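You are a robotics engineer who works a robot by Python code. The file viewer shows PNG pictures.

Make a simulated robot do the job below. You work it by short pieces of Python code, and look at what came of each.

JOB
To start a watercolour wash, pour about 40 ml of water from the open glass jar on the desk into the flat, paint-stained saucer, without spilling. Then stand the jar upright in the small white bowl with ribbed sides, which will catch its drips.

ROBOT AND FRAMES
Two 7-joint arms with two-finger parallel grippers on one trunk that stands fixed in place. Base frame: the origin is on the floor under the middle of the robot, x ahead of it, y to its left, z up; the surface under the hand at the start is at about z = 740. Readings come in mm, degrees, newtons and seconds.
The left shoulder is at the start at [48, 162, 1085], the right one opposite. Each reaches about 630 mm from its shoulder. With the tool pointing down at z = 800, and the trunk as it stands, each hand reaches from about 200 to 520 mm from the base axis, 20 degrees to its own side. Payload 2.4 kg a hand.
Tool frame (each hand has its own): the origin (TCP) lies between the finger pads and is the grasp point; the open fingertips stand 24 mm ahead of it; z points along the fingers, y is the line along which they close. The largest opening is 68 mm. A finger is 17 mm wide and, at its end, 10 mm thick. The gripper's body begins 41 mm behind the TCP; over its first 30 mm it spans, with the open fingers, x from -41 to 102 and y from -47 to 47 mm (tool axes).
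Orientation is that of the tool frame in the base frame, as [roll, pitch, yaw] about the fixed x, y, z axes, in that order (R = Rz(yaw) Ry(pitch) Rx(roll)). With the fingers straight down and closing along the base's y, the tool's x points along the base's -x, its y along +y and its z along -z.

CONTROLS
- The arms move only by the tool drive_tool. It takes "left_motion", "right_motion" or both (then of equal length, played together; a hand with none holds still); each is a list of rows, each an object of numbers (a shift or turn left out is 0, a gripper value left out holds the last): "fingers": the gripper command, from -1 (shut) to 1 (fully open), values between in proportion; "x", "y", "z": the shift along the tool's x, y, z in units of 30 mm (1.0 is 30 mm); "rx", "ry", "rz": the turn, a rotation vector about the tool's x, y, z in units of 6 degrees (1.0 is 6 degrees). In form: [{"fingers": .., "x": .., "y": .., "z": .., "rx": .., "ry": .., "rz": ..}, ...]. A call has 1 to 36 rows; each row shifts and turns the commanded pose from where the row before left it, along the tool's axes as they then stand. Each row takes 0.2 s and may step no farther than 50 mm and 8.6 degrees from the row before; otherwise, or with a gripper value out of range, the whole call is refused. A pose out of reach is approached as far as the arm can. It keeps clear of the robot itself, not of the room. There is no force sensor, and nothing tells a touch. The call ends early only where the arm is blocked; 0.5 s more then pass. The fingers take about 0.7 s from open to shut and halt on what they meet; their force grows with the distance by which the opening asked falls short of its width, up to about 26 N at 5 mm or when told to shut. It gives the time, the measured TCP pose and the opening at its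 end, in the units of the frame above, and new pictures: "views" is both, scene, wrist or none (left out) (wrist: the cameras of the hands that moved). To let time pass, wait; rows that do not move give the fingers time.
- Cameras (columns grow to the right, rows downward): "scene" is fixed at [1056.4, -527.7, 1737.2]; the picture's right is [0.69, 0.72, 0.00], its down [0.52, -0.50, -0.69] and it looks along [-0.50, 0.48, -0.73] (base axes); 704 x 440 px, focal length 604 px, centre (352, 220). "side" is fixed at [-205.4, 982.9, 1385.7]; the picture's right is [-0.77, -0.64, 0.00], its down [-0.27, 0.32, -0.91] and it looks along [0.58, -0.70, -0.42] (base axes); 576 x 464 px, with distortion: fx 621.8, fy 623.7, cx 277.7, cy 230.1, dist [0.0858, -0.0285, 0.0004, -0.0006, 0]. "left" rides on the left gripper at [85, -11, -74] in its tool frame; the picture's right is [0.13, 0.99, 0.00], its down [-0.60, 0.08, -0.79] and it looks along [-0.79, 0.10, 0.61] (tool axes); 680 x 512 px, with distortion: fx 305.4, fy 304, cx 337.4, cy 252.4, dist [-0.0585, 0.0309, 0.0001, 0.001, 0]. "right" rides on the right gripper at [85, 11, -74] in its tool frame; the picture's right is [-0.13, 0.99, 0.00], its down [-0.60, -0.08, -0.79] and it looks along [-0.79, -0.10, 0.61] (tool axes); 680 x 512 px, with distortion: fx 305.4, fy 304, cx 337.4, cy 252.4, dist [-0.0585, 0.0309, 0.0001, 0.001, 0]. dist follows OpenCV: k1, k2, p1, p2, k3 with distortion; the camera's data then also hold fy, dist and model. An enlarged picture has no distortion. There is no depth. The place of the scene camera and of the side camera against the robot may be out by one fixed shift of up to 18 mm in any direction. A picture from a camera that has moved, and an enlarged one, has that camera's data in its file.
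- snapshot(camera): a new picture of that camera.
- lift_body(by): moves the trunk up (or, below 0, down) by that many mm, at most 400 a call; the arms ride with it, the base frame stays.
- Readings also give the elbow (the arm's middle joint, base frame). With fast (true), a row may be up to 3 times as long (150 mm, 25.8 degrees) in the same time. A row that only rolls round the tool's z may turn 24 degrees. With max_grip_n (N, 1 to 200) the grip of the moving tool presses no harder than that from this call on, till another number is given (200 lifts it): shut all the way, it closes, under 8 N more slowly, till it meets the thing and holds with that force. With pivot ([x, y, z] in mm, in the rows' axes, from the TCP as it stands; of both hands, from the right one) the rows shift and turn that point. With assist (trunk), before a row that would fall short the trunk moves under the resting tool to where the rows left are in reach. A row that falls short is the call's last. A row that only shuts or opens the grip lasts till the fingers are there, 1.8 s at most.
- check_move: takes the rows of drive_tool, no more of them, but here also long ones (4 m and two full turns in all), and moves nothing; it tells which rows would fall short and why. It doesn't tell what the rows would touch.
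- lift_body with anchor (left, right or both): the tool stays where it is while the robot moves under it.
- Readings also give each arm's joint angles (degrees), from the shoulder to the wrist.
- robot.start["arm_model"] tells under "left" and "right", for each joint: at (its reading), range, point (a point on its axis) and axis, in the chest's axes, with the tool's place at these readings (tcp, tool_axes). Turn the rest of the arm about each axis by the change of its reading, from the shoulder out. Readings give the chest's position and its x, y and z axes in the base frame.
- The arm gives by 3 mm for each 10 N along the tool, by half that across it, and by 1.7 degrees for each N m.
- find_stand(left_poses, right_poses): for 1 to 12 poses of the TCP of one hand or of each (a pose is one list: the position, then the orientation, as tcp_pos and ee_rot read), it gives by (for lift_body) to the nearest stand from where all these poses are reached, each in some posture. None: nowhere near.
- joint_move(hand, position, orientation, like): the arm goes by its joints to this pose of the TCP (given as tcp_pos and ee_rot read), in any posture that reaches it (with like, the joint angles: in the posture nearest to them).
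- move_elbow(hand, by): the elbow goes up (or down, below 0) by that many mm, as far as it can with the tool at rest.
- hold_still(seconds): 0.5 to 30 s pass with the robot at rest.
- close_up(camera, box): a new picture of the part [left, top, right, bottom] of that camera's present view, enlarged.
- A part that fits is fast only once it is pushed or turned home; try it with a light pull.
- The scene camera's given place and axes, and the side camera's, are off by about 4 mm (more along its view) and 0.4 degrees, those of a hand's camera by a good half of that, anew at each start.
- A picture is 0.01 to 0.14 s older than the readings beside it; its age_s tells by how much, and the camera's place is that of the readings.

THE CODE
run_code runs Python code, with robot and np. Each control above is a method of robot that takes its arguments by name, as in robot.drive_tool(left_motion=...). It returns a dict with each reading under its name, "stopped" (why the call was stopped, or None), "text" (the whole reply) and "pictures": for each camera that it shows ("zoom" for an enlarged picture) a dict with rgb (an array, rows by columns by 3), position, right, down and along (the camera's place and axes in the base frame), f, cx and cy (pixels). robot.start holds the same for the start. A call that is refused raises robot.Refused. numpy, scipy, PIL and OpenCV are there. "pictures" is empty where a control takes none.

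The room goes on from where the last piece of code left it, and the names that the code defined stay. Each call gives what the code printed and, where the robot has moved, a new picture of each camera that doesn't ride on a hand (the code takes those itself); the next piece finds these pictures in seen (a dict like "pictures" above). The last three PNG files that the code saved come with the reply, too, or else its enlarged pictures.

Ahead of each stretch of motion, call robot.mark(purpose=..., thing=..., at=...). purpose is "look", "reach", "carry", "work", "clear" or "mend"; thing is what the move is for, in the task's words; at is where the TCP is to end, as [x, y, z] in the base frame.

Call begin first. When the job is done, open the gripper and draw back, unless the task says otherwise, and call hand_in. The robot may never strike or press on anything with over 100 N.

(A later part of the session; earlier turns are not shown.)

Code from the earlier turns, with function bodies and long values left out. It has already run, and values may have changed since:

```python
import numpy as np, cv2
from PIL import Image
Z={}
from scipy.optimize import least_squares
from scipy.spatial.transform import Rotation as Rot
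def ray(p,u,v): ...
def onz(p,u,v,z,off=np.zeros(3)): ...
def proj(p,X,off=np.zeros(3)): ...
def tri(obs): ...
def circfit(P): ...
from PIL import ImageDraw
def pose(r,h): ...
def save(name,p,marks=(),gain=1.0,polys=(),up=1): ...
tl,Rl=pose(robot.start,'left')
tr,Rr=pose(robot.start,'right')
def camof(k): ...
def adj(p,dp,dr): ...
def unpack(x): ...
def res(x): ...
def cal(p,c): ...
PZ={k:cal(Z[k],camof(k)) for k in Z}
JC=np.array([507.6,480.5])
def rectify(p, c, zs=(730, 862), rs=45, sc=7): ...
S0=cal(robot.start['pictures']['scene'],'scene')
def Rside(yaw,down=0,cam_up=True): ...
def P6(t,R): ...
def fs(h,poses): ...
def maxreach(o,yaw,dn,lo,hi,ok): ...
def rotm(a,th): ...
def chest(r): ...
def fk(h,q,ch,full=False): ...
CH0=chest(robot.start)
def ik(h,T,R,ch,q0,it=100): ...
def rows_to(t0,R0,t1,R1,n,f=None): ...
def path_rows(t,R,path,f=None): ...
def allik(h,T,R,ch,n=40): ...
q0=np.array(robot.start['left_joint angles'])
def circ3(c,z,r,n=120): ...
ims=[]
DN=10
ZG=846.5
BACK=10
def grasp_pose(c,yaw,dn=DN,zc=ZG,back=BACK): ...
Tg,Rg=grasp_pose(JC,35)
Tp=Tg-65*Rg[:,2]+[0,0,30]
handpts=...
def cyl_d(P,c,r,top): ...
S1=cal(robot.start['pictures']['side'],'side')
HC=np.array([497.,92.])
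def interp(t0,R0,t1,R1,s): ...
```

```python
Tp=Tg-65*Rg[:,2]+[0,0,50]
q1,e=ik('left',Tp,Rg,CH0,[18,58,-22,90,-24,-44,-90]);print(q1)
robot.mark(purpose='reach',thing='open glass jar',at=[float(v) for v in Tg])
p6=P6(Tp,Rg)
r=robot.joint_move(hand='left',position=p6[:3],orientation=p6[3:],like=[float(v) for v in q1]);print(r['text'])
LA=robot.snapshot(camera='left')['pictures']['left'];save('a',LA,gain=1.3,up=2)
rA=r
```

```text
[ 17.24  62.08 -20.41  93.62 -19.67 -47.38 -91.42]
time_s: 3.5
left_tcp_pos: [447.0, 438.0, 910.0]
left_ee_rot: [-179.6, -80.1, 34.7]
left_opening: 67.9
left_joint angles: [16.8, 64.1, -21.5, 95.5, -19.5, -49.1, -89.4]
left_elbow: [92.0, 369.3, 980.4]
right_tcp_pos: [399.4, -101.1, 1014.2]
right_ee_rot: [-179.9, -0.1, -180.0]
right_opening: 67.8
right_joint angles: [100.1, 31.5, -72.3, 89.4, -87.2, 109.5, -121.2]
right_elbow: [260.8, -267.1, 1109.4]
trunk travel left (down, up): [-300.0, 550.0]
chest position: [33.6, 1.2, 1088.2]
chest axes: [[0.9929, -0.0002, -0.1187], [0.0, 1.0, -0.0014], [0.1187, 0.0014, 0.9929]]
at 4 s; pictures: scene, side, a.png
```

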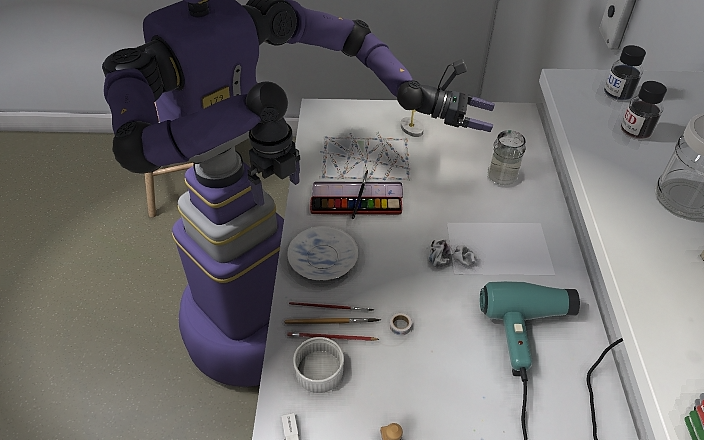

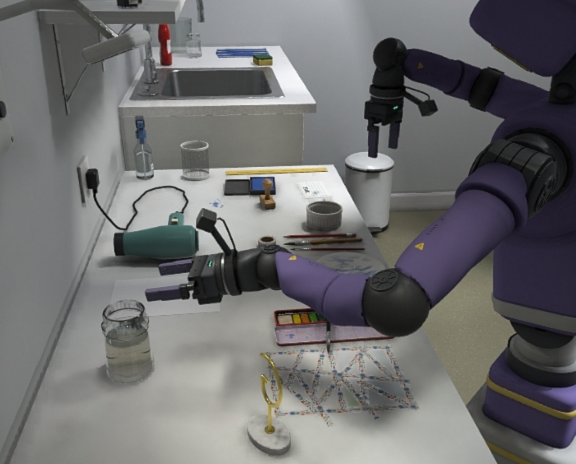

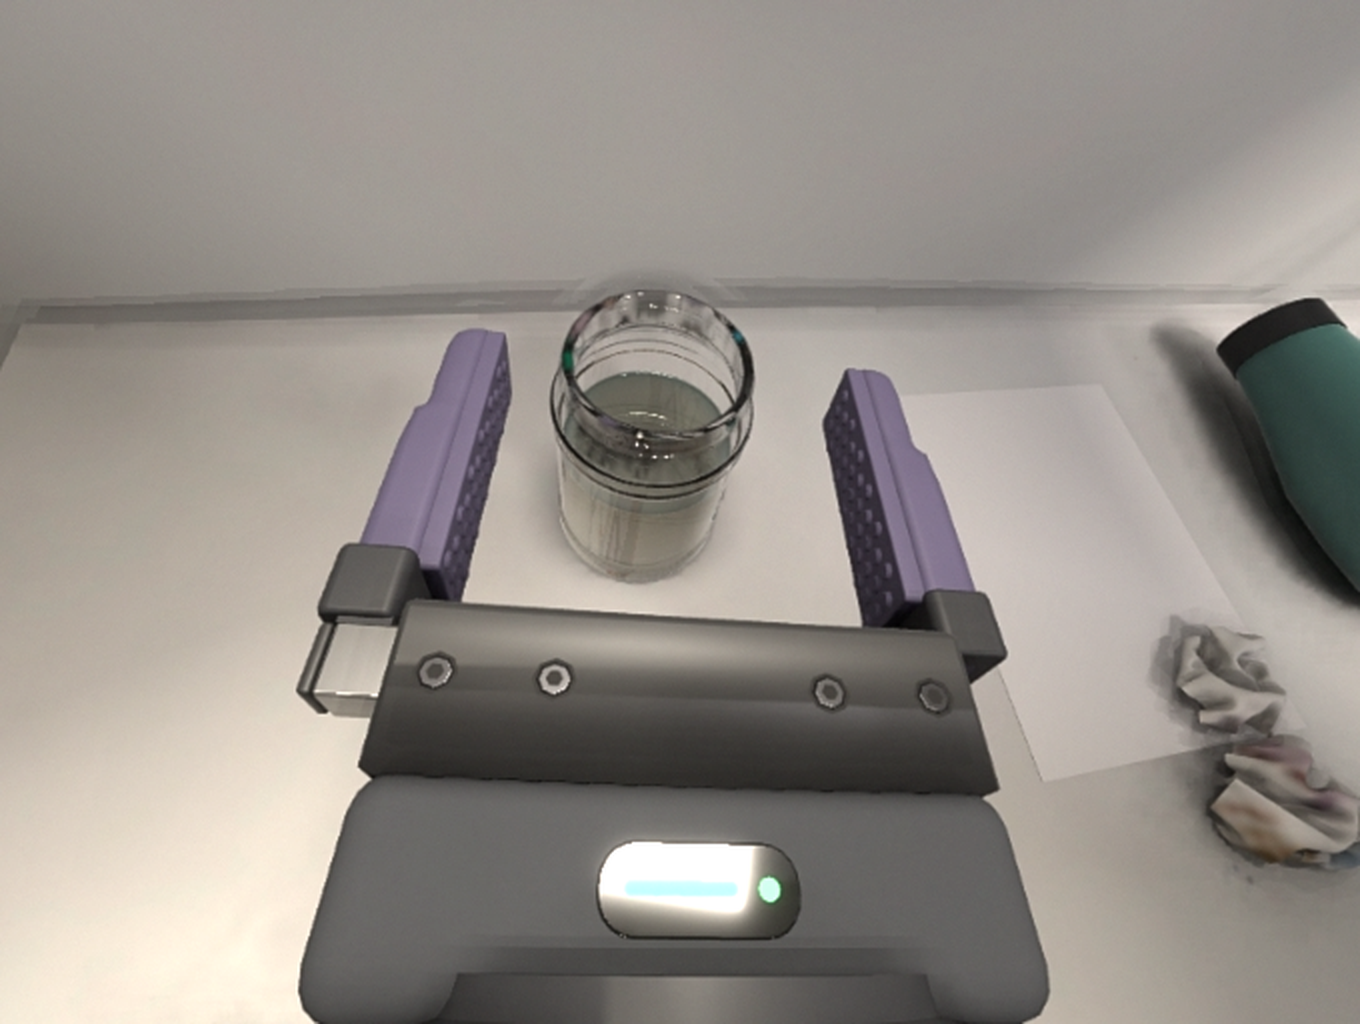

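```python
Z['fL_left']=robot.close_up(camera='left', box=[195,150,315,240])['pictures']['zoom']
Z['fR_left']=robot.close_up(camera='left', box=[370,165,490,255])['pictures']['zoom']
Z['rimA_left']=robot.close_up(camera='left', box=[255,135,395,240])['pictures']['zoom']
tA,RA=pose(rA,'left')
for k,s_ in(('fL_left',-1),('fR_left',1)):
    C=np.array([tA+RA@[x,s_*34,z] for x in(8.5,-8.5) for z in(24,0)])
    print(proj(Z[k],C));save(k,Z[k],proj(Z[k],C),gain=1.3)
save('a',Z['rimA_left'],gain=1.4,polys=[proj(Z['rimA_left'],circ3(JC,852.5,31.3))],up=2)
p=Z['fL_left'];print(RA.T@(p['position']-tA),RA.T@p['right'],RA.T@p['down'],RA.T@p['along'])
```

```text
[[328.5   64.58]
 [260.2  308.04]
 [348.51 251.43]
 [290.67 490.2 ]]
[[296.23  83.71]
 [359.86 325.82]
 [221.85 251.05]
 [269.65 486.57]]
[ 83.16 -10.84 -74.85] [0.13 0.99 0.  ] [-0.6   0.08 -0.79] [-0.79  0.1   0.61]
at 4 s; pictures: fL_left.png, fR_left.png, a.png
```

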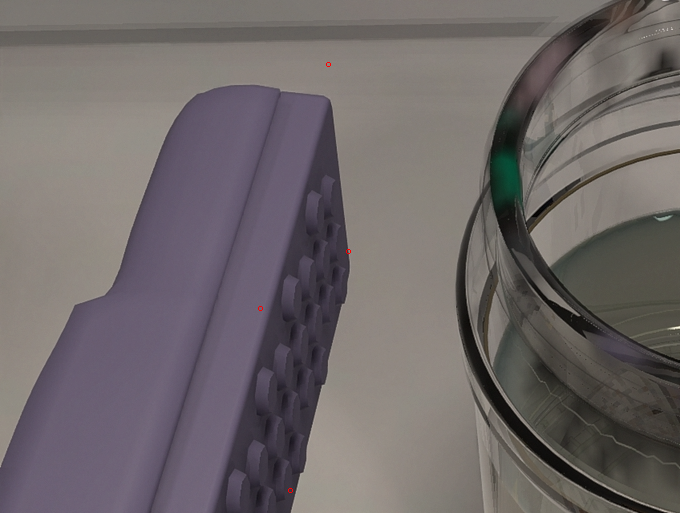

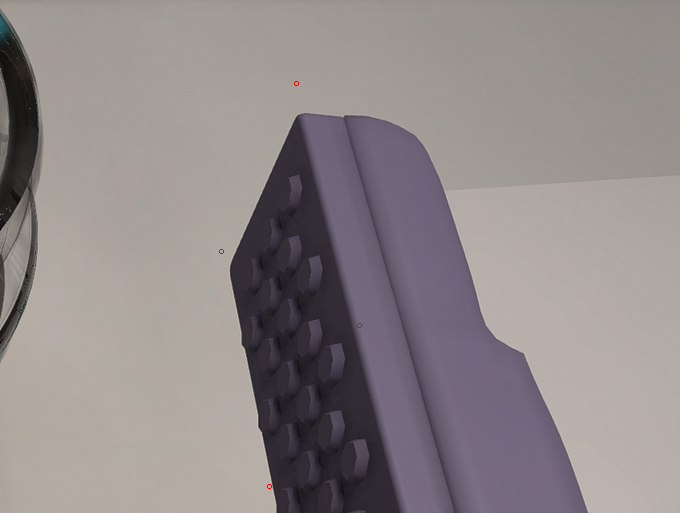

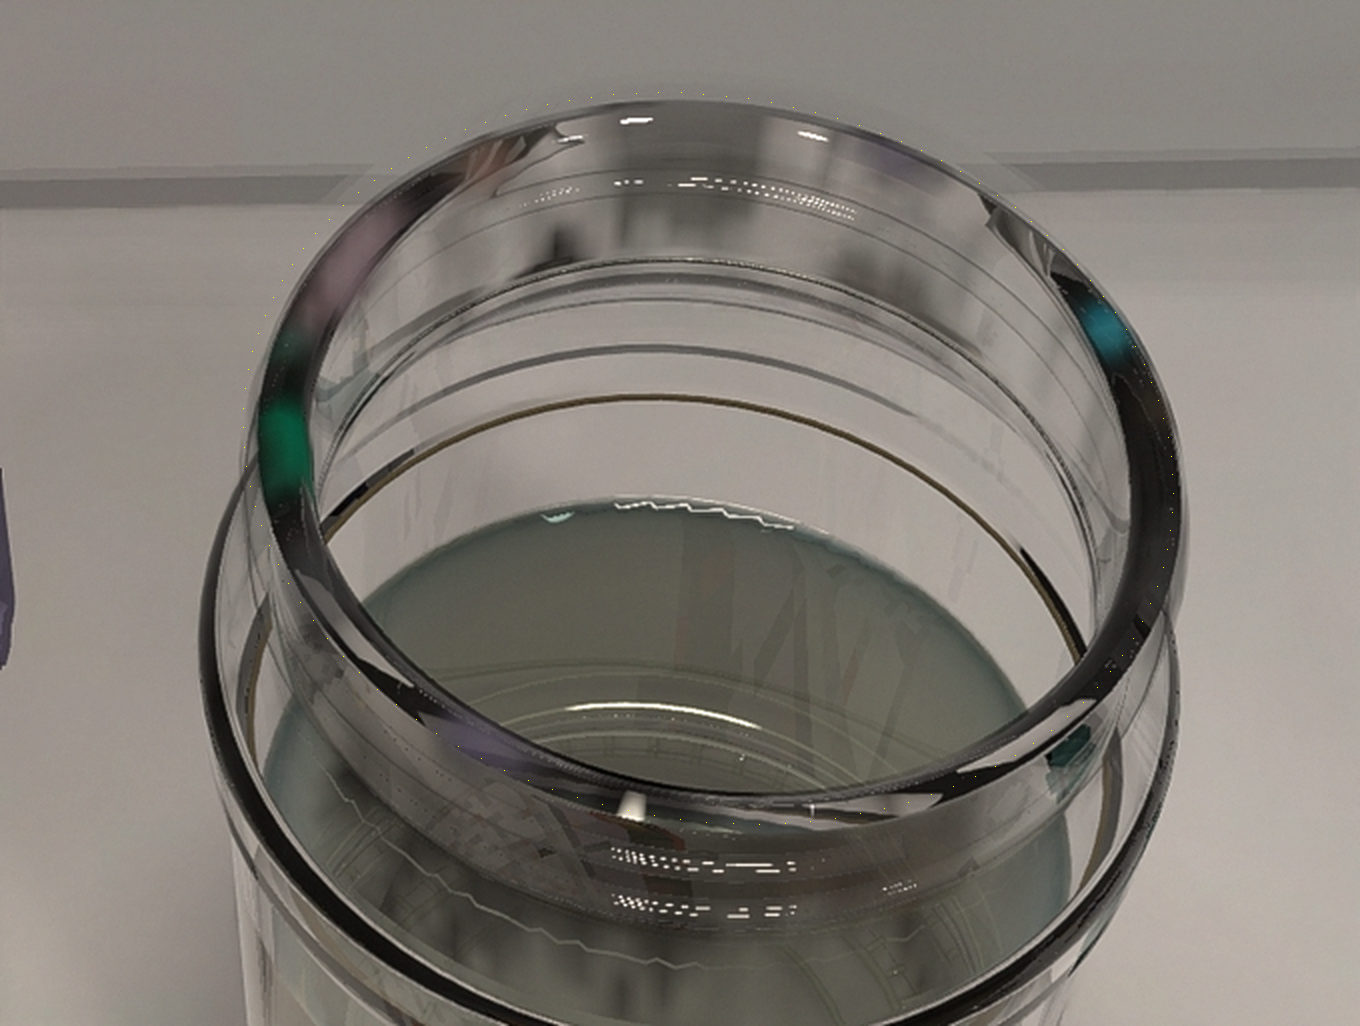

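```python
s=robot.snapshot(camera='left');print({k:v for k,v in s.items() if k!='pictures'})
for p in (LA,Z['fL_left'],s['pictures']['left']): print(p['position'],p['right'],p['along'],p['age_s'])
np.set_printoptions(precision=3)
def camtool(p,t,R): return R.T@(p['position']-t),R.T@np.stack([p['right'],p['down'],p['along']],1)
print(camtool(Z['left0'],tl,Rl));print(camtool(LA,tA,RA));print(camtool(Z['right0'],tr,Rr))
```

```text
{'stopped': None, 'text': 'taken', 'taken': ''}
[ 392.2  412.6 1004.8] [ 0.59 -0.8   0.13] [ 0.44  0.18 -0.88] 0.047
[ 392.2  412.6 1004.8] [ 0.59 -0.8   0.13] [ 0.44  0.18 -0.88] 0.047
[ 392.2  412.6 1004.8] [ 0.59 -0.8   0.13] [ 0.44  0.18 -0.88] 0.047
(array([ 85.465, -10.102, -73.851]), array([[ 0.126, -0.603, -0.788],
       [ 0.992,  0.078,  0.099],
       [ 0.002, -0.794,  0.608]]))
(array([ 83.156, -10.837, -74.852]), array([[ 0.131, -0.602, -0.788],
       [ 0.991,  0.08 ,  0.104],
       [ 0.001, -0.795,  0.607]]))
(array([ 85.128,  11.272, -73.071]), array([[-0.13 , -0.604, -0.787],
       [ 0.992, -0.079, -0.103],
       [-0.   , -0.793,  0.609]]))
at 4 s; pictures: none, as the robot has not moved
```

```python
NOM={'left':(np.array([85,-11,-74.]),None),'right':(np.array([85,11,-74.]),None)}
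def orth(M):
    U,_,V=np.linalg.svd(M);return U@V
NOM['left']=(NOM['left'][0],orth(camtool(Z['left0'],tl,Rl)[1]+camtool(LA,tA,RA)[1]))
NOM['right']=(NOM['right'][0],orth(camtool(Z['right0'],tr,Rr)[1]))
HCAL={'left':np.zeros(6),'right':np.zeros(6)}
def intool(p,h,v=None):
    v=HCAL[h] if v is None else v
    q=dict(p);M=Rot.from_rotvec(np.radians(v[3:])).as_matrix()@NOM[h][1]
    q['position']=NOM[h][0]+v[:3];q['right'],q['down'],q['along']=M.T
    return q
def tool_from_cam(p,h):
    Mc=orth(np.stack([p['right'],p['down'],p['along']],1));R=Mc@NOM[h][1].T
    return p['position']-R@NOM[h][0],R
def calib_hand(h,corn,pairs):
    def rs(x):
        v=x[:6];g,w,zt_=x[6:9];r=[v[:3]/1.3,v[3:]/0.2,[(g-34.3)/0.5,(w-8.3)/0.4,(zt_-24)/0.4]]
        for p,sx,sy,uv in corn: r.append((proj(intool(p,h,v),np.array([sx*w,sy*g,zt_]))[0]-uv)/p['f']*120/0.15)
        for i,(p,a,b) in enumerate(pairs):
            X=x[9+3*i:12+3*i]
            r.append((proj(intool(p,h,v),X*[1,-1,1])[0]-a)/p['f']*80/0.15);r.append((proj(intool(p,h,v),X)[0]-b)/p['f']*80/0.15)
        return np.concatenate(r)
    s_=least_squares(rs,np.r_[np.zeros(6),34.3,8.3,24,np.tile([15,20,-45],len(pairs))]);print(s_.x,s_.cost);return s_.x[:6]
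h2=lambda u,v:np.array([(u+.5)/2-.5,(v+.5)/2-.5])
HCAL['left']=calib_hand('left',[(Z['fL_left'],1,-1,(331,96)),(Z['fL_left'],-1,-1,(350,264)),(Z['fR_left'],1,1,(300,113)),(Z['fR_left'],-1,1,(229,265))],
  [(LA,h2(435,670),h2(933,697)),(LA,h2(555,678),h2(829,692))])
def fit_rim(p,h,uvs,axis,r=31.3):
    q=intool(p,h);D=np.array([ray(q,*uv) for uv in uvs])
    def rs(c):
        X=q['position']+D*((c-q['position'])@axis/(D@axis))[:,None]
        return np.linalg.norm(X-c,axis=1)-r
    s_=least_squares(rs,q['position']+D.mean(0)*150);return s_.x,s_.fun
tc,Rc=tool_from_cam(LA,'left');print('tool from cam',tc,Rc[:,2],'reading',tA,RA[:,2])
uv=[h2(*a) for a in[(259,440),(280,330),(340,237),(450,152),(570,110),(680,99),(800,113),(930,165),(1050,250),(1135,355),(1178,470),(1180,560),(1150,650),(1090,730),(900,828),(790,840),(660,829),(520,787),(400,715),(300,600)]]
for rr in(31.0,31.3,31.6):
    c,f_=fit_rim(Z['rimA_left'],'left',uv,Rc.T@[0,0,1],rr);print(rr,c,tc+Rc@c,tA+RA@c,f_.round(1))
```

```text
[ -0.261   0.126  -0.339   0.13   -0.051  -0.056  34.404   7.891  24.032  17.741  29.015 -48.566  18.221  15.781 -48.765] 1.6626209867916506
tool from cam [446.247 436.93  908.317] [ 0.806  0.566 -0.173] reading [447. 438. 910.] [ 0.806  0.567 -0.172]
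31.0 [-41.46    0.063  80.887] [505.677 478.48  853.514] [506.363 479.716 855.25 ] [-0.3 -0.3 -0.3  0.1  0.4  0.6  0.5 -0.2 -0.6 -0.6 -0.3  0.   0.2  0.4  0.3  0.1 -0.1 -0.1  0.   0. ]
31.3 [-42.682   0.169  82.39 ] [506.777 479.121 852.052] [507.462 480.361 853.789] [-0.3 -0.3 -0.3  0.1  0.4  0.6  0.5 -0.2 -0.6 -0.6 -0.3  0.   0.2  0.4  0.3  0.1 -0.1 -0.1  0.   0. ]
31.6 [-43.903   0.274  83.892] [507.878 479.762 850.59 ] [508.561 481.005 852.327] [-0.3 -0.3 -0.3  0.1  0.4  0.6  0.6 -0.2 -0.6 -0.6 -0.3  0.   0.2  0.4  0.3  0.1 -0.1 -0.1  0.   0. ]
at 4 s; pictures: none, as the robot has not moved
```

```python
def ease(n):
    s=np.arange(1,n+1)/n;return s*s*(3-2*s)
def shift_rows(d,n,f=None):
    s=np.diff(np.r_[0,ease(n)]);rows=[dict(x=float(d[0]*a/30),y=float(d[1]*a/30),z=float(d[2]*a/30)) for a in s]
    if f is not None:
        for r_ in rows:r_['fingers']=f
    return rows
rows=shift_rows([-48.6,0.17,35.4],5,1.0)
print(robot.check_move(left_motion=rows+shift_rows([0,0,38],3))['text'])
r=robot.drive_tool(left_motion=rows,views='wrist');print(r['text']);rB=r
LB=robot.snapshot(camera='left')['pictures']['left']
print(tool_from_cam(LB,'left'),pose(r,'left'))
Z['rimB_left']=robot.close_up(camera='left', box=[225,75,445,240])['pictures']['zoom']
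save('a',Z['rimB_left'],gain=1.4,up=2)
```

```text
every row is in reach
time_s: 5.0
left_tcp_pos: [469.0, 451.7, 855.5]
left_ee_rot: [-179.6, -80.1, 34.7]
left_opening: 67.9
left_joint angles: [23.3, 52.2, -24.2, 75.3, -33.2, -37.0, -84.2]
left_elbow: [116.6, 344.2, 945.6]
right_tcp_pos: [399.5, -101.2, 1014.2]
right_ee_rot: [-179.9, -0.1, -180.0]
right_opening: 67.8
right_joint angles: [100.1, 31.5, -72.3, 89.5, -87.2, 109.5, -121.2]
right_elbow: [260.8, -267.1, 1109.4]
left joints allow a turn about the tool's z of: [110.0, -360.0]
trunk travel left (down, up): [-300.0, 550.0]
chest position: [33.9, 1.2, 1088.1]
chest axes: [[0.9929, -0.0002, -0.119], [0.0, 1.0, -0.0014], [0.119, 0.0013, 0.9929]]
(array([467.617, 451.446, 854.885]), array([[ 0.14 ,  0.574,  0.807],
       [ 0.099, -0.819,  0.566],
       [ 0.985,  0.001, -0.171]])) (array([469. , 451.7, 855.5]), array([[ 0.141,  0.575,  0.806],
       [ 0.098, -0.818,  0.567],
       [ 0.985, -0.001, -0.172]]))
at 5 s; pictures: scene, side, a.png
```

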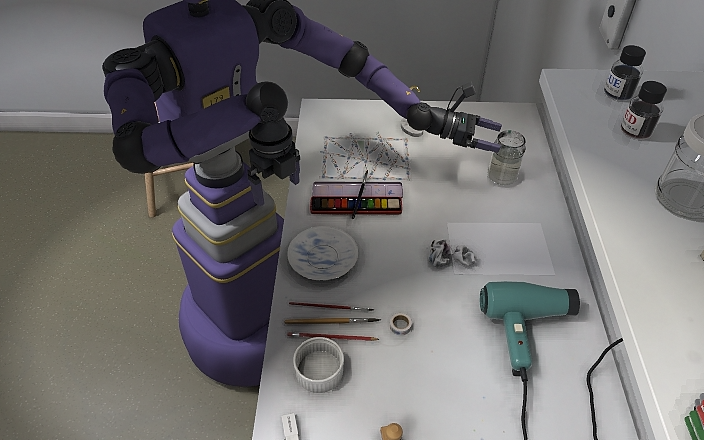

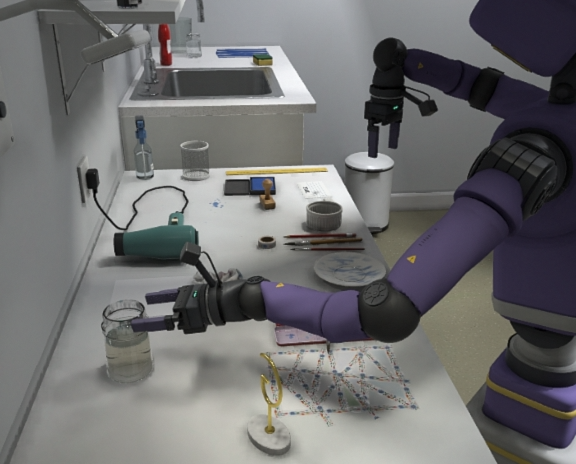

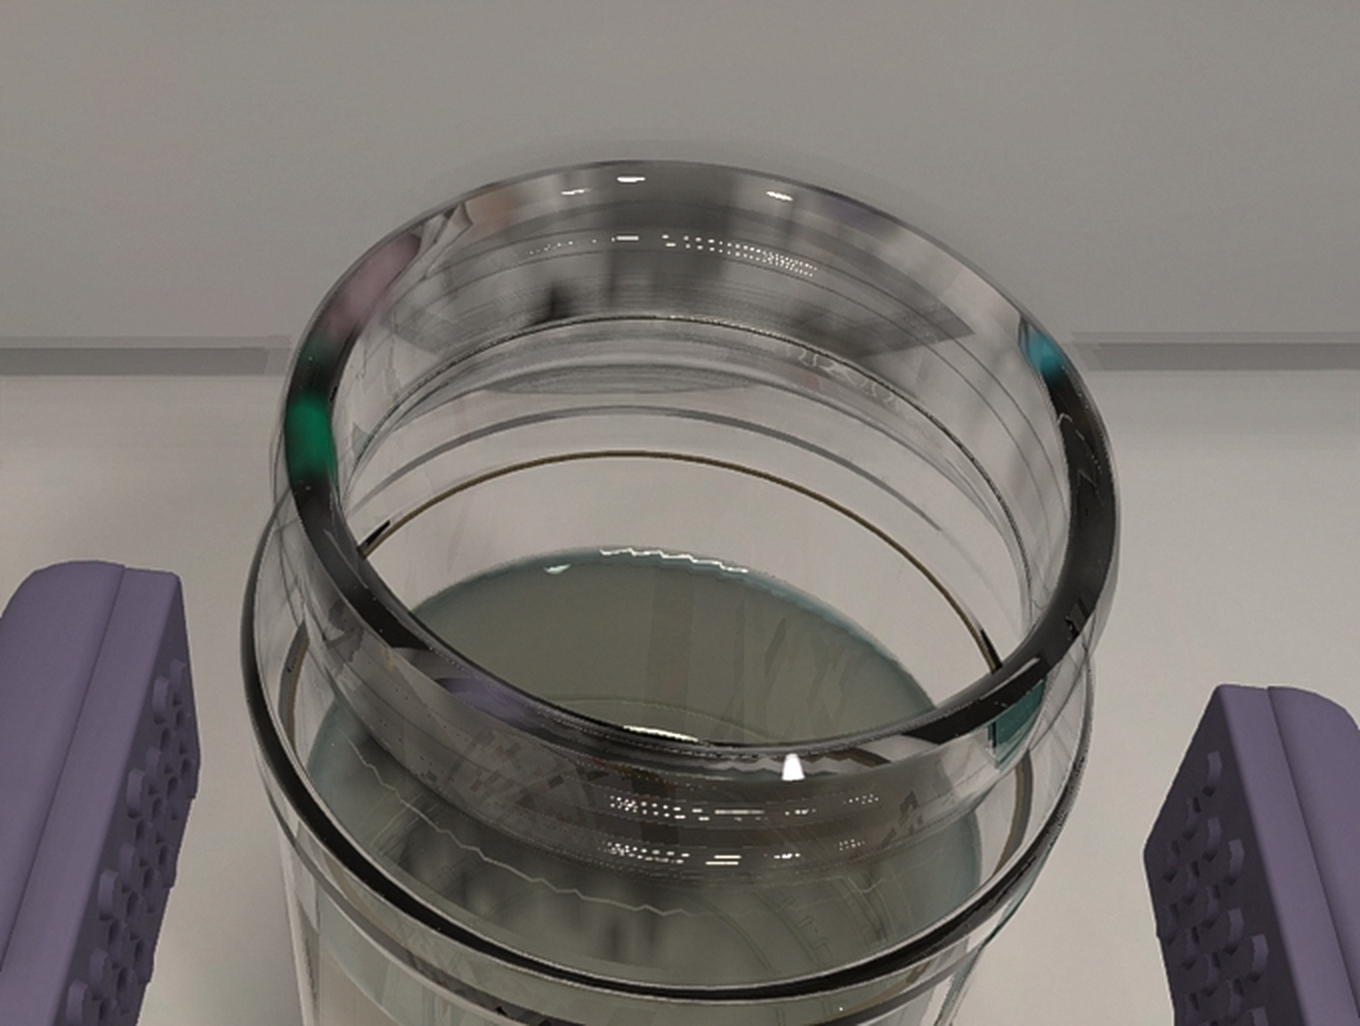

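```python
tc,Rc=tool_from_cam(LB,'left')
uv=[h2(*a) for a in[(284,430),(305,340),(370,255),(460,195),(560,167),(650,160),(760,173),(880,220),(990,295),(1075,390),(1113,480),(1112,560),(1085,632),(1030,695),(900,765),(790,781),(660,772),(530,730),(420,665),(325,565)]]
for rr in(31.0,31.3,31.6):
    c,f_=fit_rim(Z['rimB_left'],'left',uv,Rc.T@[0,0,1],rr);print(rr,c,tc+Rc@c,f_.round(1))
p=cal(robot.close_up(camera='side', box=[90,275,190,355])['pictures']['zoom'],'side')
C=np.array([tc+Rc@[x,y*34.4,24] for x in(7.9,-7.9) for y in(1,-1)])
save('a',p,marks=proj(p,C),gain=1.4,up=2,polys=[proj(p,circ3([507,479.5],852.3,31.3))])
p=cal(robot.close_up(camera='scene', box=[450,110,550,175])['pictures']['zoom'],'scene')
save('b',p,marks=proj(p,C),gain=1.4,up=2,polys=[proj(p,circ3([507,479.5],852.3,31.3))])
```

```text
31.0 [ 6.314 -0.137 47.909] [507.063 479.29  852.897] [-0.1 -0.2 -0.2  0.3  0.4  0.5  0.5 -0.5 -1.  -0.5  0.1  0.1  0.3  0.3  0.4  0.2  0.  -0.3 -0.3 -0.1]
31.3 [ 5.555 -0.033 49.092] [507.97  479.799 851.947] [-0.1 -0.2 -0.2  0.3  0.4  0.5  0.5 -0.5 -1.  -0.5  0.1  0.2  0.3  0.3  0.4  0.2  0.  -0.3 -0.4 -0.1]
31.6 [ 4.797  0.071 50.276] [508.878 480.308 850.996] [-0.1 -0.2 -0.2  0.3  0.4  0.6  0.5 -0.5 -1.  -0.5  0.1  0.2  0.3  0.3  0.4  0.2  0.  -0.3 -0.4 -0.1]
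at 5 s; pictures: a.png, b.png
```

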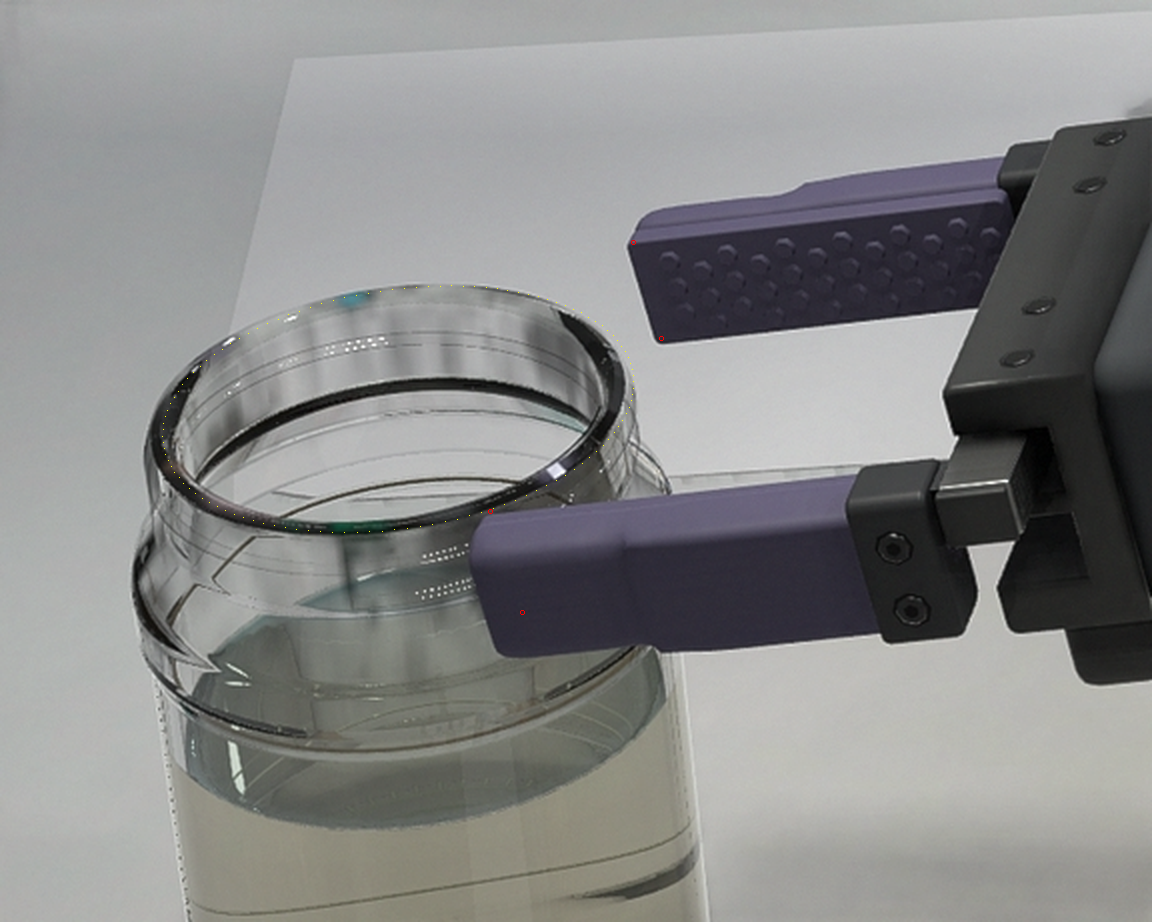

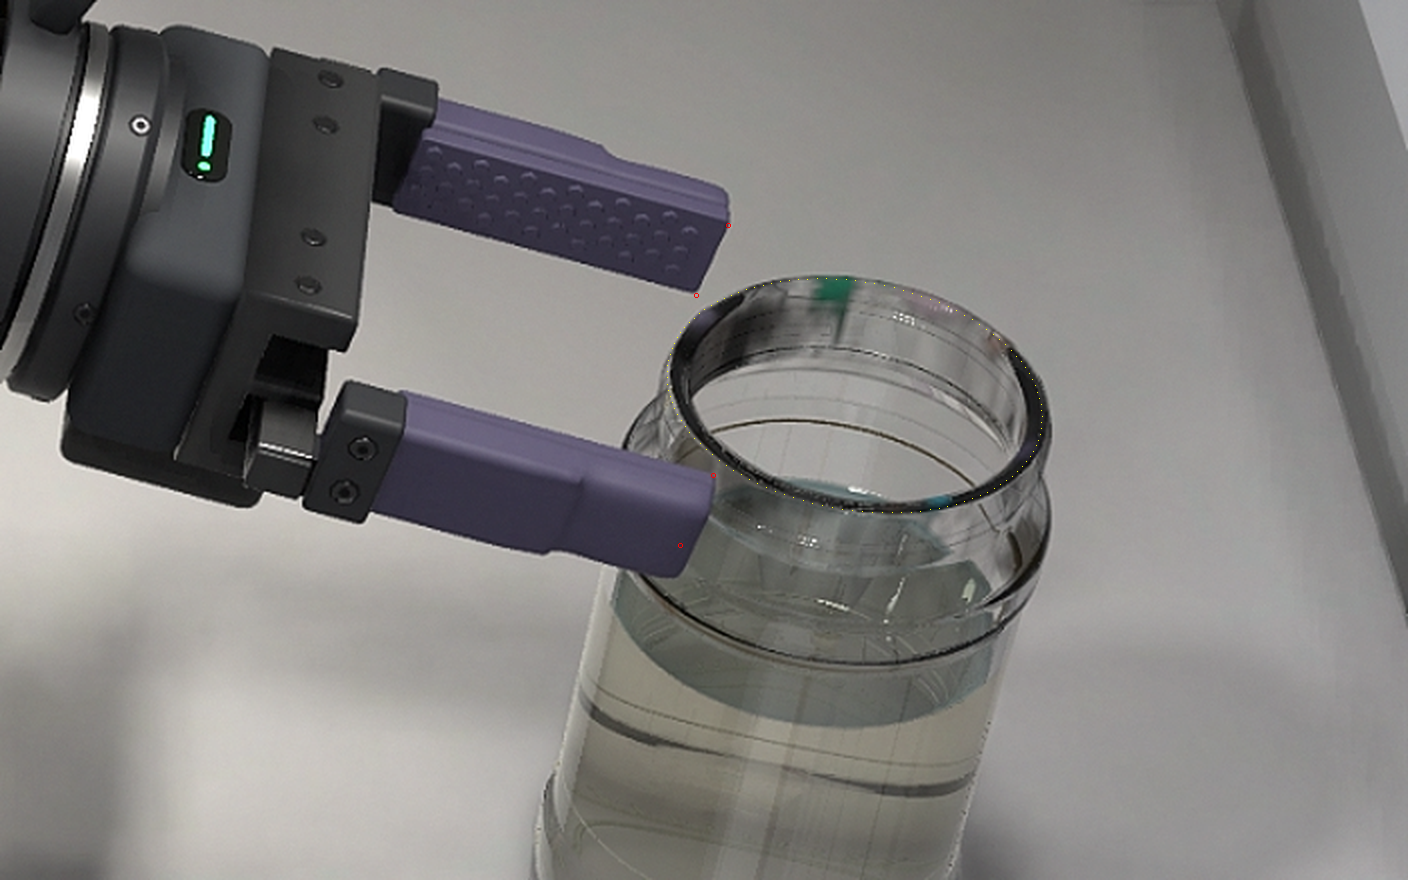

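```python
r=robot.drive_tool(left_motion=shift_rows([-0.3,-0.05,39.5],6,1.0),views='wrist');print(r['text'])
LC=robot.snapshot(camera='left')['pictures']['left']
print(tool_from_cam(LC,'left')[0])
Z['rimC_left']=robot.close_up(camera='left', box=[205,130,475,330])['pictures']['zoom']
save('a',Z['rimC_left'],gain=1.4,up=2)
tc,Rc=tool_from_cam(LC,'left')
p=cal(robot.close_up(camera='side', box=[90,275,190,355])['pictures']['zoom'],'side')
save('b',p,gain=1.4,up=2,polys=[proj(p,circ3([507,479.5],852.3,31.3))])
```

```text
time_s: 6.8
left_tcp_pos: [501.0, 475.1, 849.5]
left_ee_rot: [-179.4, -80.0, 34.8]
left_opening: 67.9
left_joint angles: [36.5, 44.8, -25.7, 53.7, -41.9, -24.8, -81.4]
left_elbow: [156.0, 324.1, 944.9]
right_tcp_pos: [399.6, -101.2, 1014.2]
right_ee_rot: [-179.9, -0.1, -180.0]
right_opening: 67.8
right_joint angles: [100.1, 31.6, -72.3, 89.5, -87.2, 109.5, -121.1]
right_elbow: [260.8, -267.1, 1109.4]
left joints allow a turn about the tool's z of: [150.0, -360.0]
trunk travel left (down, up): [-300.0, 550.0]
chest position: [34.1, 1.2, 1088.1]
chest axes: [[0.9929, -0.0002, -0.1192], [0.0, 1.0, -0.0014], [0.1192, 0.0013, 0.9929]]
[500.806 474.53  848.314]
at 7 s; pictures: scene, side, a.png, b.png
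```

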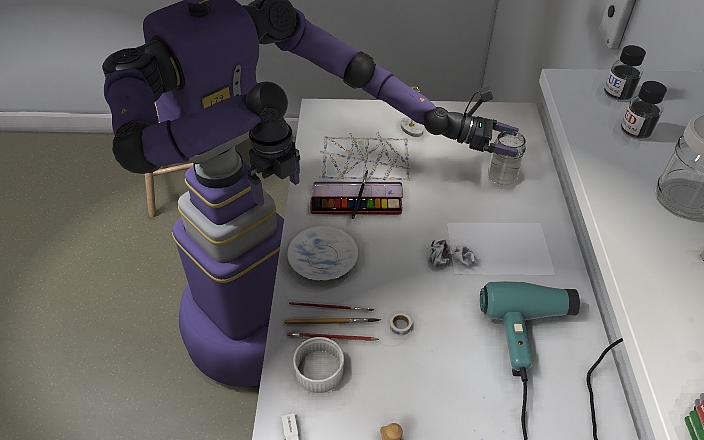

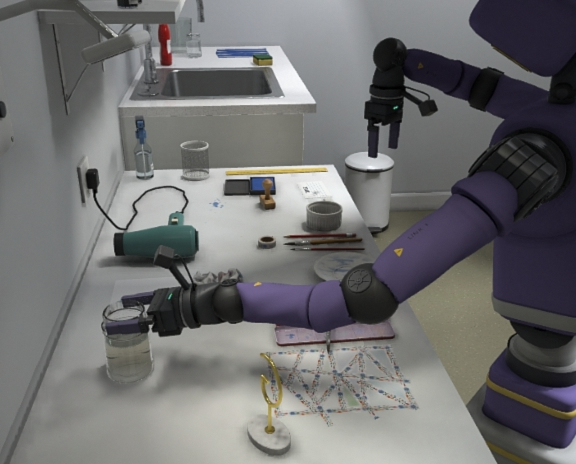

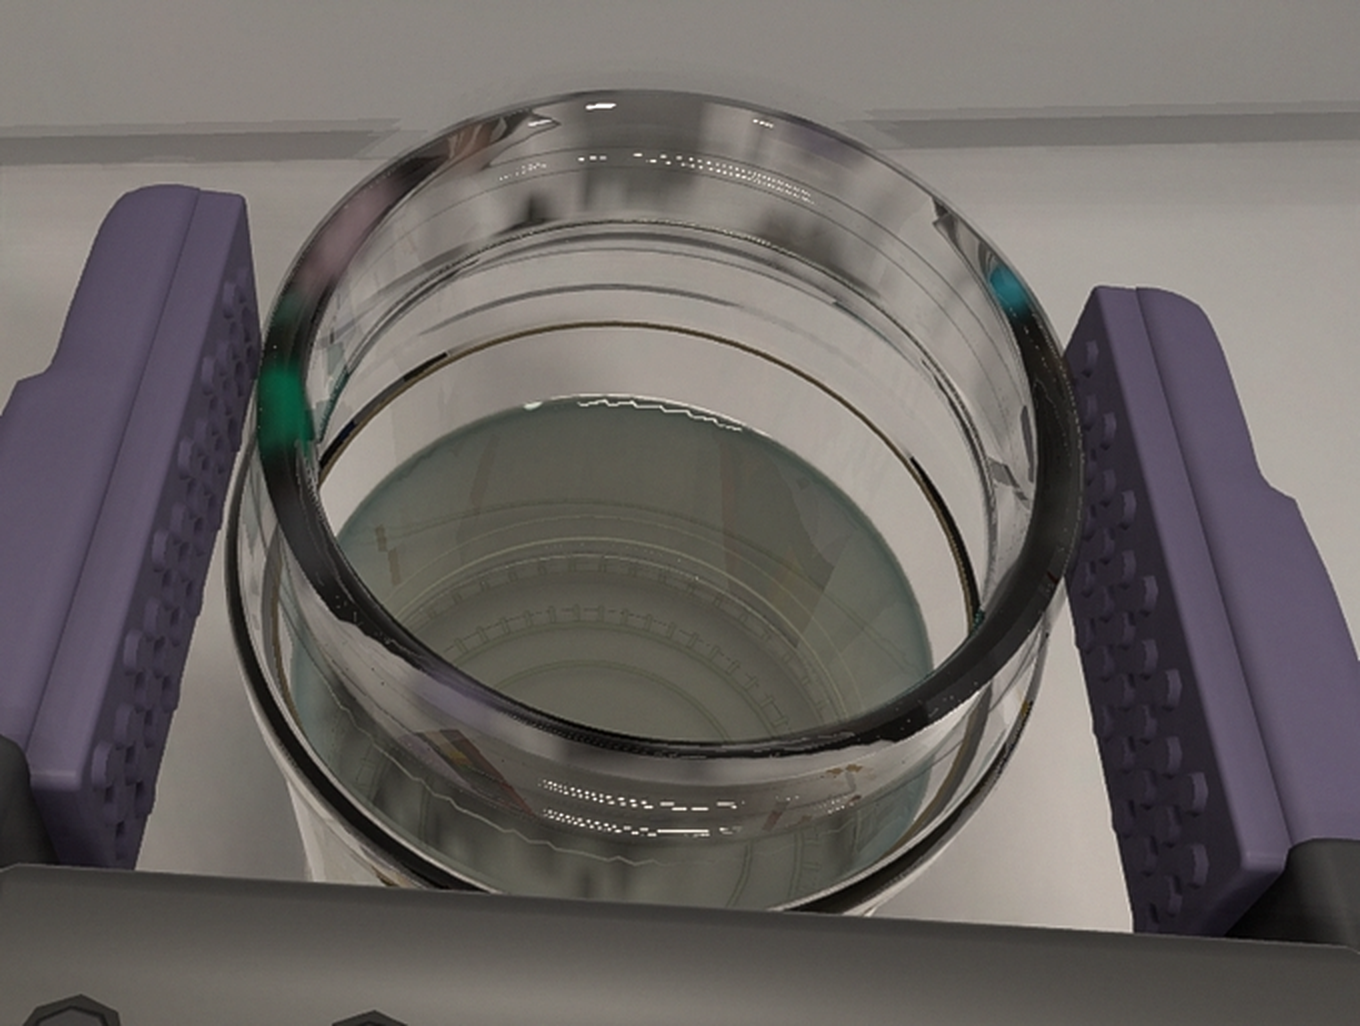

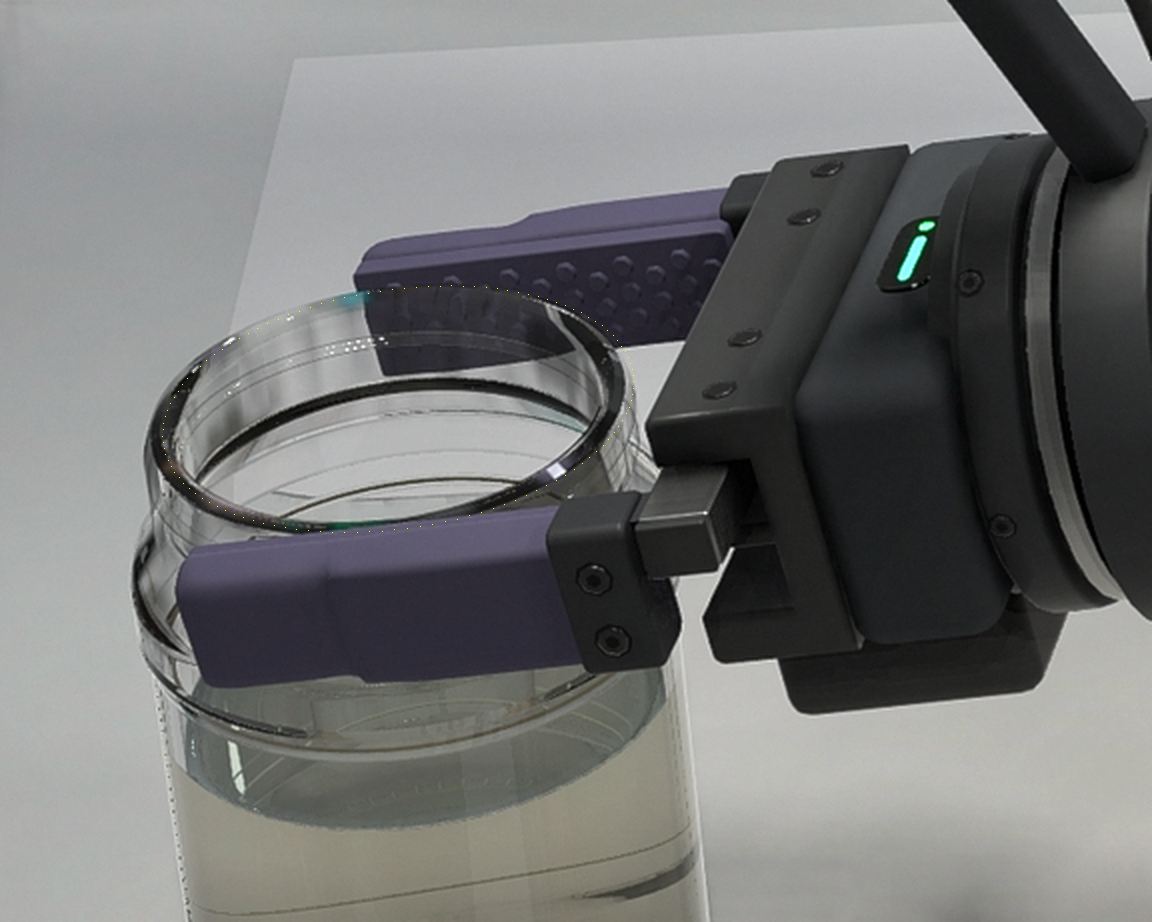

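```python
r=robot.drive_tool(left_motion=[dict(fingers=-1)],views='wrist');print(r['text']);rC=r
LD=robot.snapshot(camera='left')['pictures']['left']
print(tool_from_cam(LD,'left')[0])
Z['rimD_left']=robot.close_up(camera='left', box=[205,130,475,330])['pictures']['zoom']
save('a',Z['rimD_left'],gain=1.4,up=2)
def topview(p,z=740,x=(250,700),y=(-280,330),sc=2):
    X,Y=np.meshgrid(np.arange(x[1],x[0],-1/sc),np.arange(y[1],y[0],-1/sc),indexing='ij')
    uv=proj(p,np.stack([X,Y,0*X+z],-1).reshape(-1,3)).reshape(*X.shape,2).astype(np.float32)
    im=Image.fromarray(np.clip(cv2.remap(p['rgb'],uv[...,0],uv[...,1],cv2.INTER_CUBIC)*1.3,0,255).astype(np.uint8));d=ImageDraw.Draw(im)
    for a in range(x[0],x[1],50): d.text((2,(x[1]-a)*sc-5),str(a),fill=(255,0,0));d.line([25,(x[1]-a)*sc,35,(x[1]-a)*sc],fill=(255,0,0))
    for a in range(-250,y[1],50): d.text(((y[1]-a)*sc-8,2),str(a),fill=(255,0,0));d.line([(y[1]-a)*sc,14,(y[1]-a)*sc,24],fill=(255,0,0))
    return im,d,lambda a,b:((y[1]-b)*sc,(x[1]-a)*sc)
p=cal(robot.close_up(camera='scene', box=[250,160,560,410])['pictures']['zoom'],'scene')
im,d,m=topview(p);u,v=m(*HC);d.ellipse([u-73,v-73,u+73,v+73],outline=(255,0,0));im.save('b.png')
```

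```text
time_s: 8.2
left_tcp_pos: [501.1, 474.8, 849.3]
left_ee_rot: [179.1, -79.8, 36.0]
left_opening: 62.5
left_joint angles: [36.5, 45.0, -25.8, 53.9, -41.0, -24.8, -81.8]
left_elbow: [156.0, 324.1, 944.9]
right_tcp_pos: [399.5, -101.1, 1014.2]
right_ee_rot: [-179.9, -0.1, -180.0]
right_opening: 67.8
right_joint angles: [100.1, 31.5, -72.3, 89.4, -87.2, 109.5, -121.2]
right_elbow: [260.8, -267.1, 1109.4]
left joints allow a turn about the tool's z of: [150.0, -360.0]
trunk travel left (down, up): [-300.0, 550.0]
chest position: [33.7, 1.2, 1088.2]
chest axes: [[0.9929, -0.0001, -0.1188], [-0.0001, 1.0, -0.0013], [0.1188, 0.0013, 0.9929]]
[500.304 474.738 847.651]
at 8 s; pictures: scene, side, a.png, b.png
```

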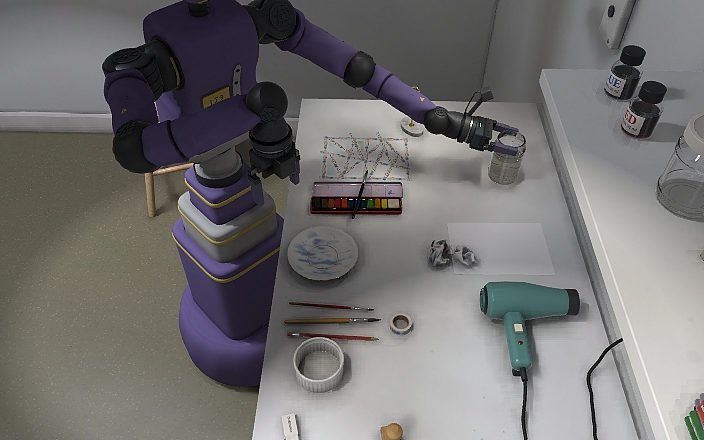

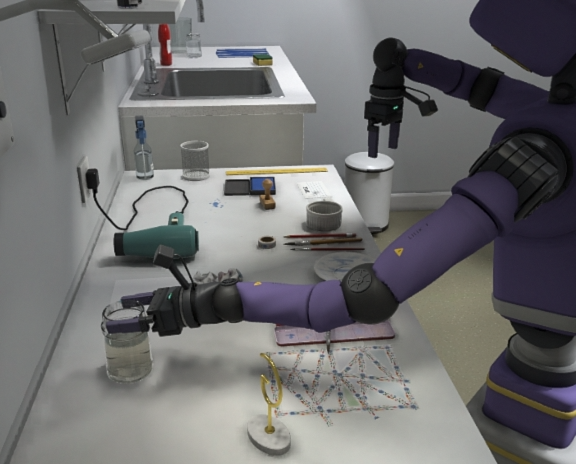

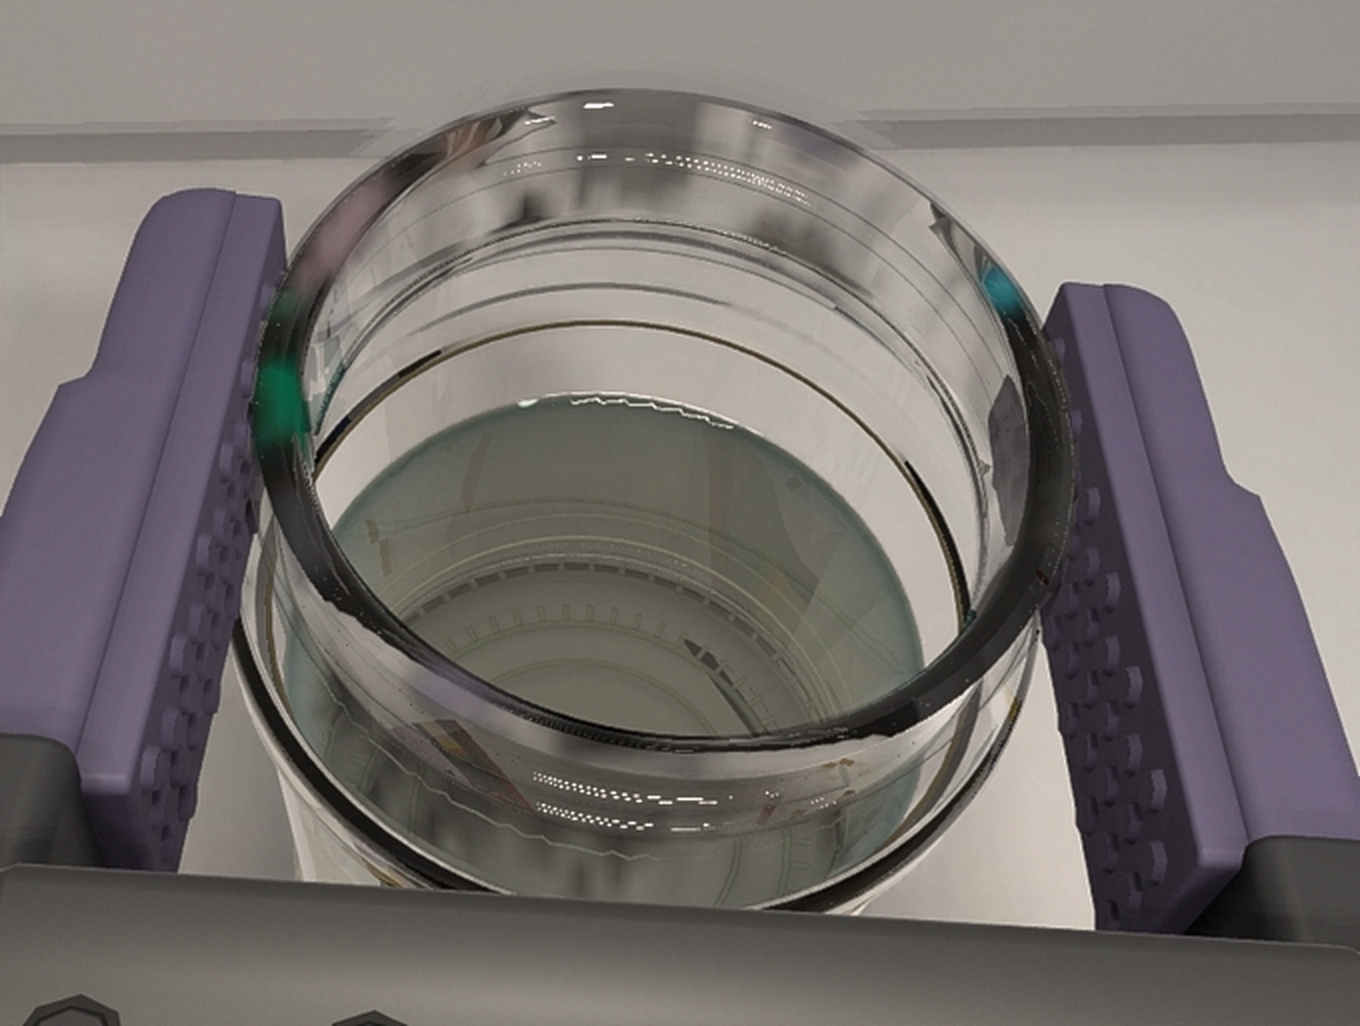

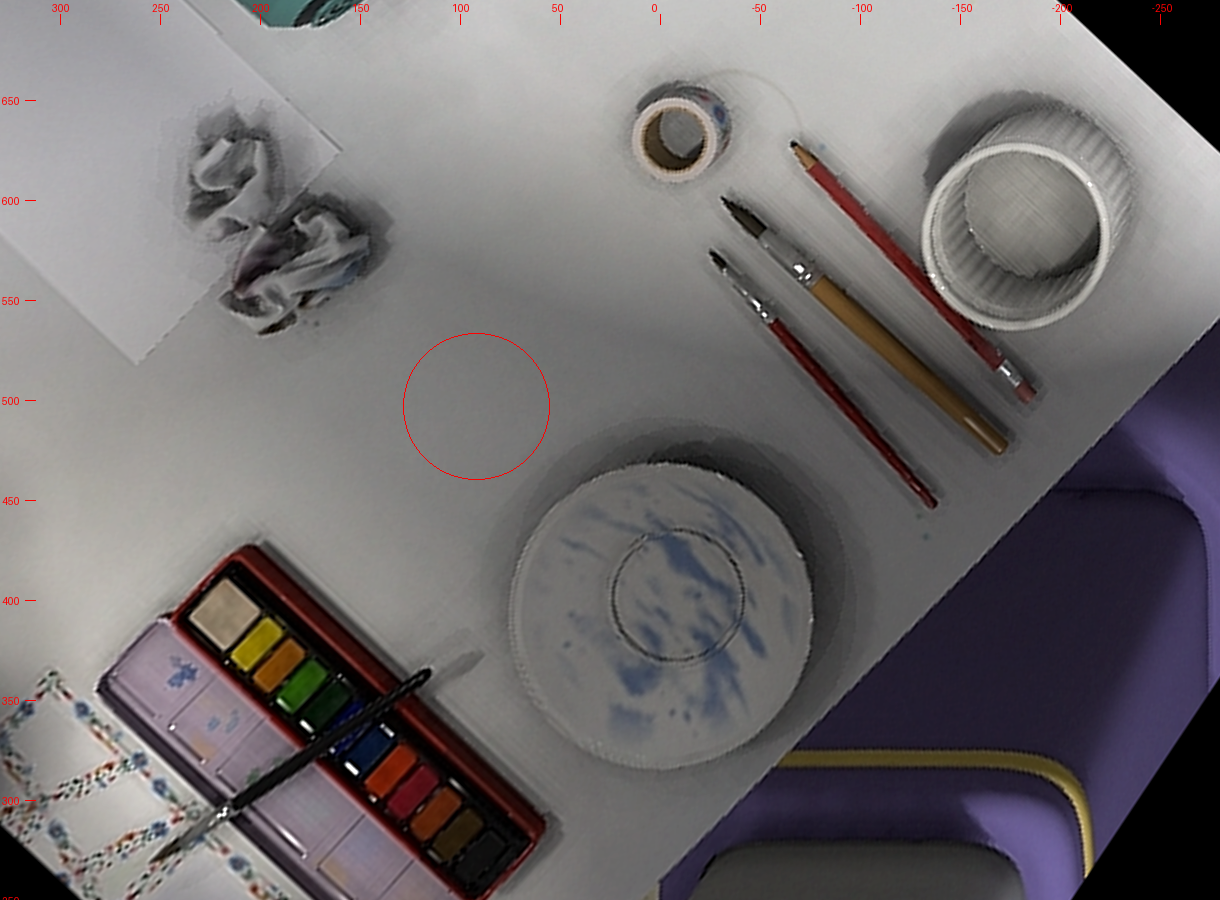

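```python
from scipy.interpolate import CubicSpline
def RZ(a): return Rot.from_euler('z',a,degrees=True).as_matrix()
def sm(s): s=np.clip(s,0,1);return s*s*(3-2*s)
def mj(s): s=np.clip(s,0,1);return s**3*(10-15*s+6*s*s)
HC=np.array([502.,88.])
t0=np.array([500.6,474.6,848.3]);R0=Rside(35,10)   # pose as commanded, by the camera
gp0=t0+10*R0[:,2];print(gp0)
N=26;path=[]
for i in range(1,N+1):
    s=i/N;h=sm((s-0.10)/0.84)
    z=48*sm(s/0.25)-36*sm((s-0.74)/0.26)
    R=RZ(-45*h)@R0;g=gp0+np.r_[(HC-gp0[:2])*h,z]
    path.append((g-10*R[:,2],R))
rows=path_rows(t0,R0,path,-1)
print(max(30*np.linalg.norm([a['x'],a['y'],a['z']]) for a in rows))
c=robot.check_move(left_motion=rows);print(c['text'])
if 'every row' in c['text']:
    robot.mark(purpose='carry',thing='open glass jar',at=[float(v) for v in path[-1][0]-[0,0,12]])
    r=robot.drive_tool(left_motion=rows,views='wrist');print(r['text']);tcmdL,RcmdL=path[-1]
    LE=robot.snapshot(camera='left')['pictures']['left']
    print(tool_from_cam(LE,'left'),path[-1])
    Z['rimE_left']=robot.close_up(camera='left', box=[205,130,475,330])['pictures']['zoom']
    save('a',Z['rimE_left'],gain=1.4,up=2)
```

```text
[508.667 480.249 846.564]
26.409369495253802
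every row is in reach
time_s: 14.3
left_tcp_pos: [491.5, 90.9, 859.0]
left_ee_rot: [-179.8, -80.1, -9.9]
left_opening: 62.2
left_joint angles: [33.5, 30.5, -49.8, 97.9, -30.9, -38.5, -107.3]
left_elbow: [161.8, 264.6, 898.6]
right_tcp_pos: [399.2, -100.2, 1014.6]
right_ee_rot: [-179.9, -0.1, -180.0]
right_opening: 67.8
right_joint angles: [100.2, 31.5, -72.2, 89.6, -87.1, 109.6, -120.9]
right_elbow: [260.8, -267.1, 1109.4]
left joints allow a turn about the tool's z of: [130.0, -160.0]
trunk travel left (down, up): [-300.0, 550.0]
chest position: [35.0, 0.2, 1086.2]
chest axes: [[0.9928, 0.0, -0.1202], [0.0, 1.0, -0.0002], [0.1202, 0.0002, 0.9928]]
(array([491.076,  89.296, 859.534]), array([[ 0.166, -0.17 ,  0.971],
       [-0.029, -0.985, -0.168],
       [ 0.986,  0.   , -0.169]])) (array([492.302,  89.71 , 860.3  ]), array([[ 0.171, -0.174,  0.97 ],
       [-0.03 , -0.985, -0.171],
       [ 0.985,  0.   , -0.174]]))
at 14 s; pictures: scene, side, a.png
```

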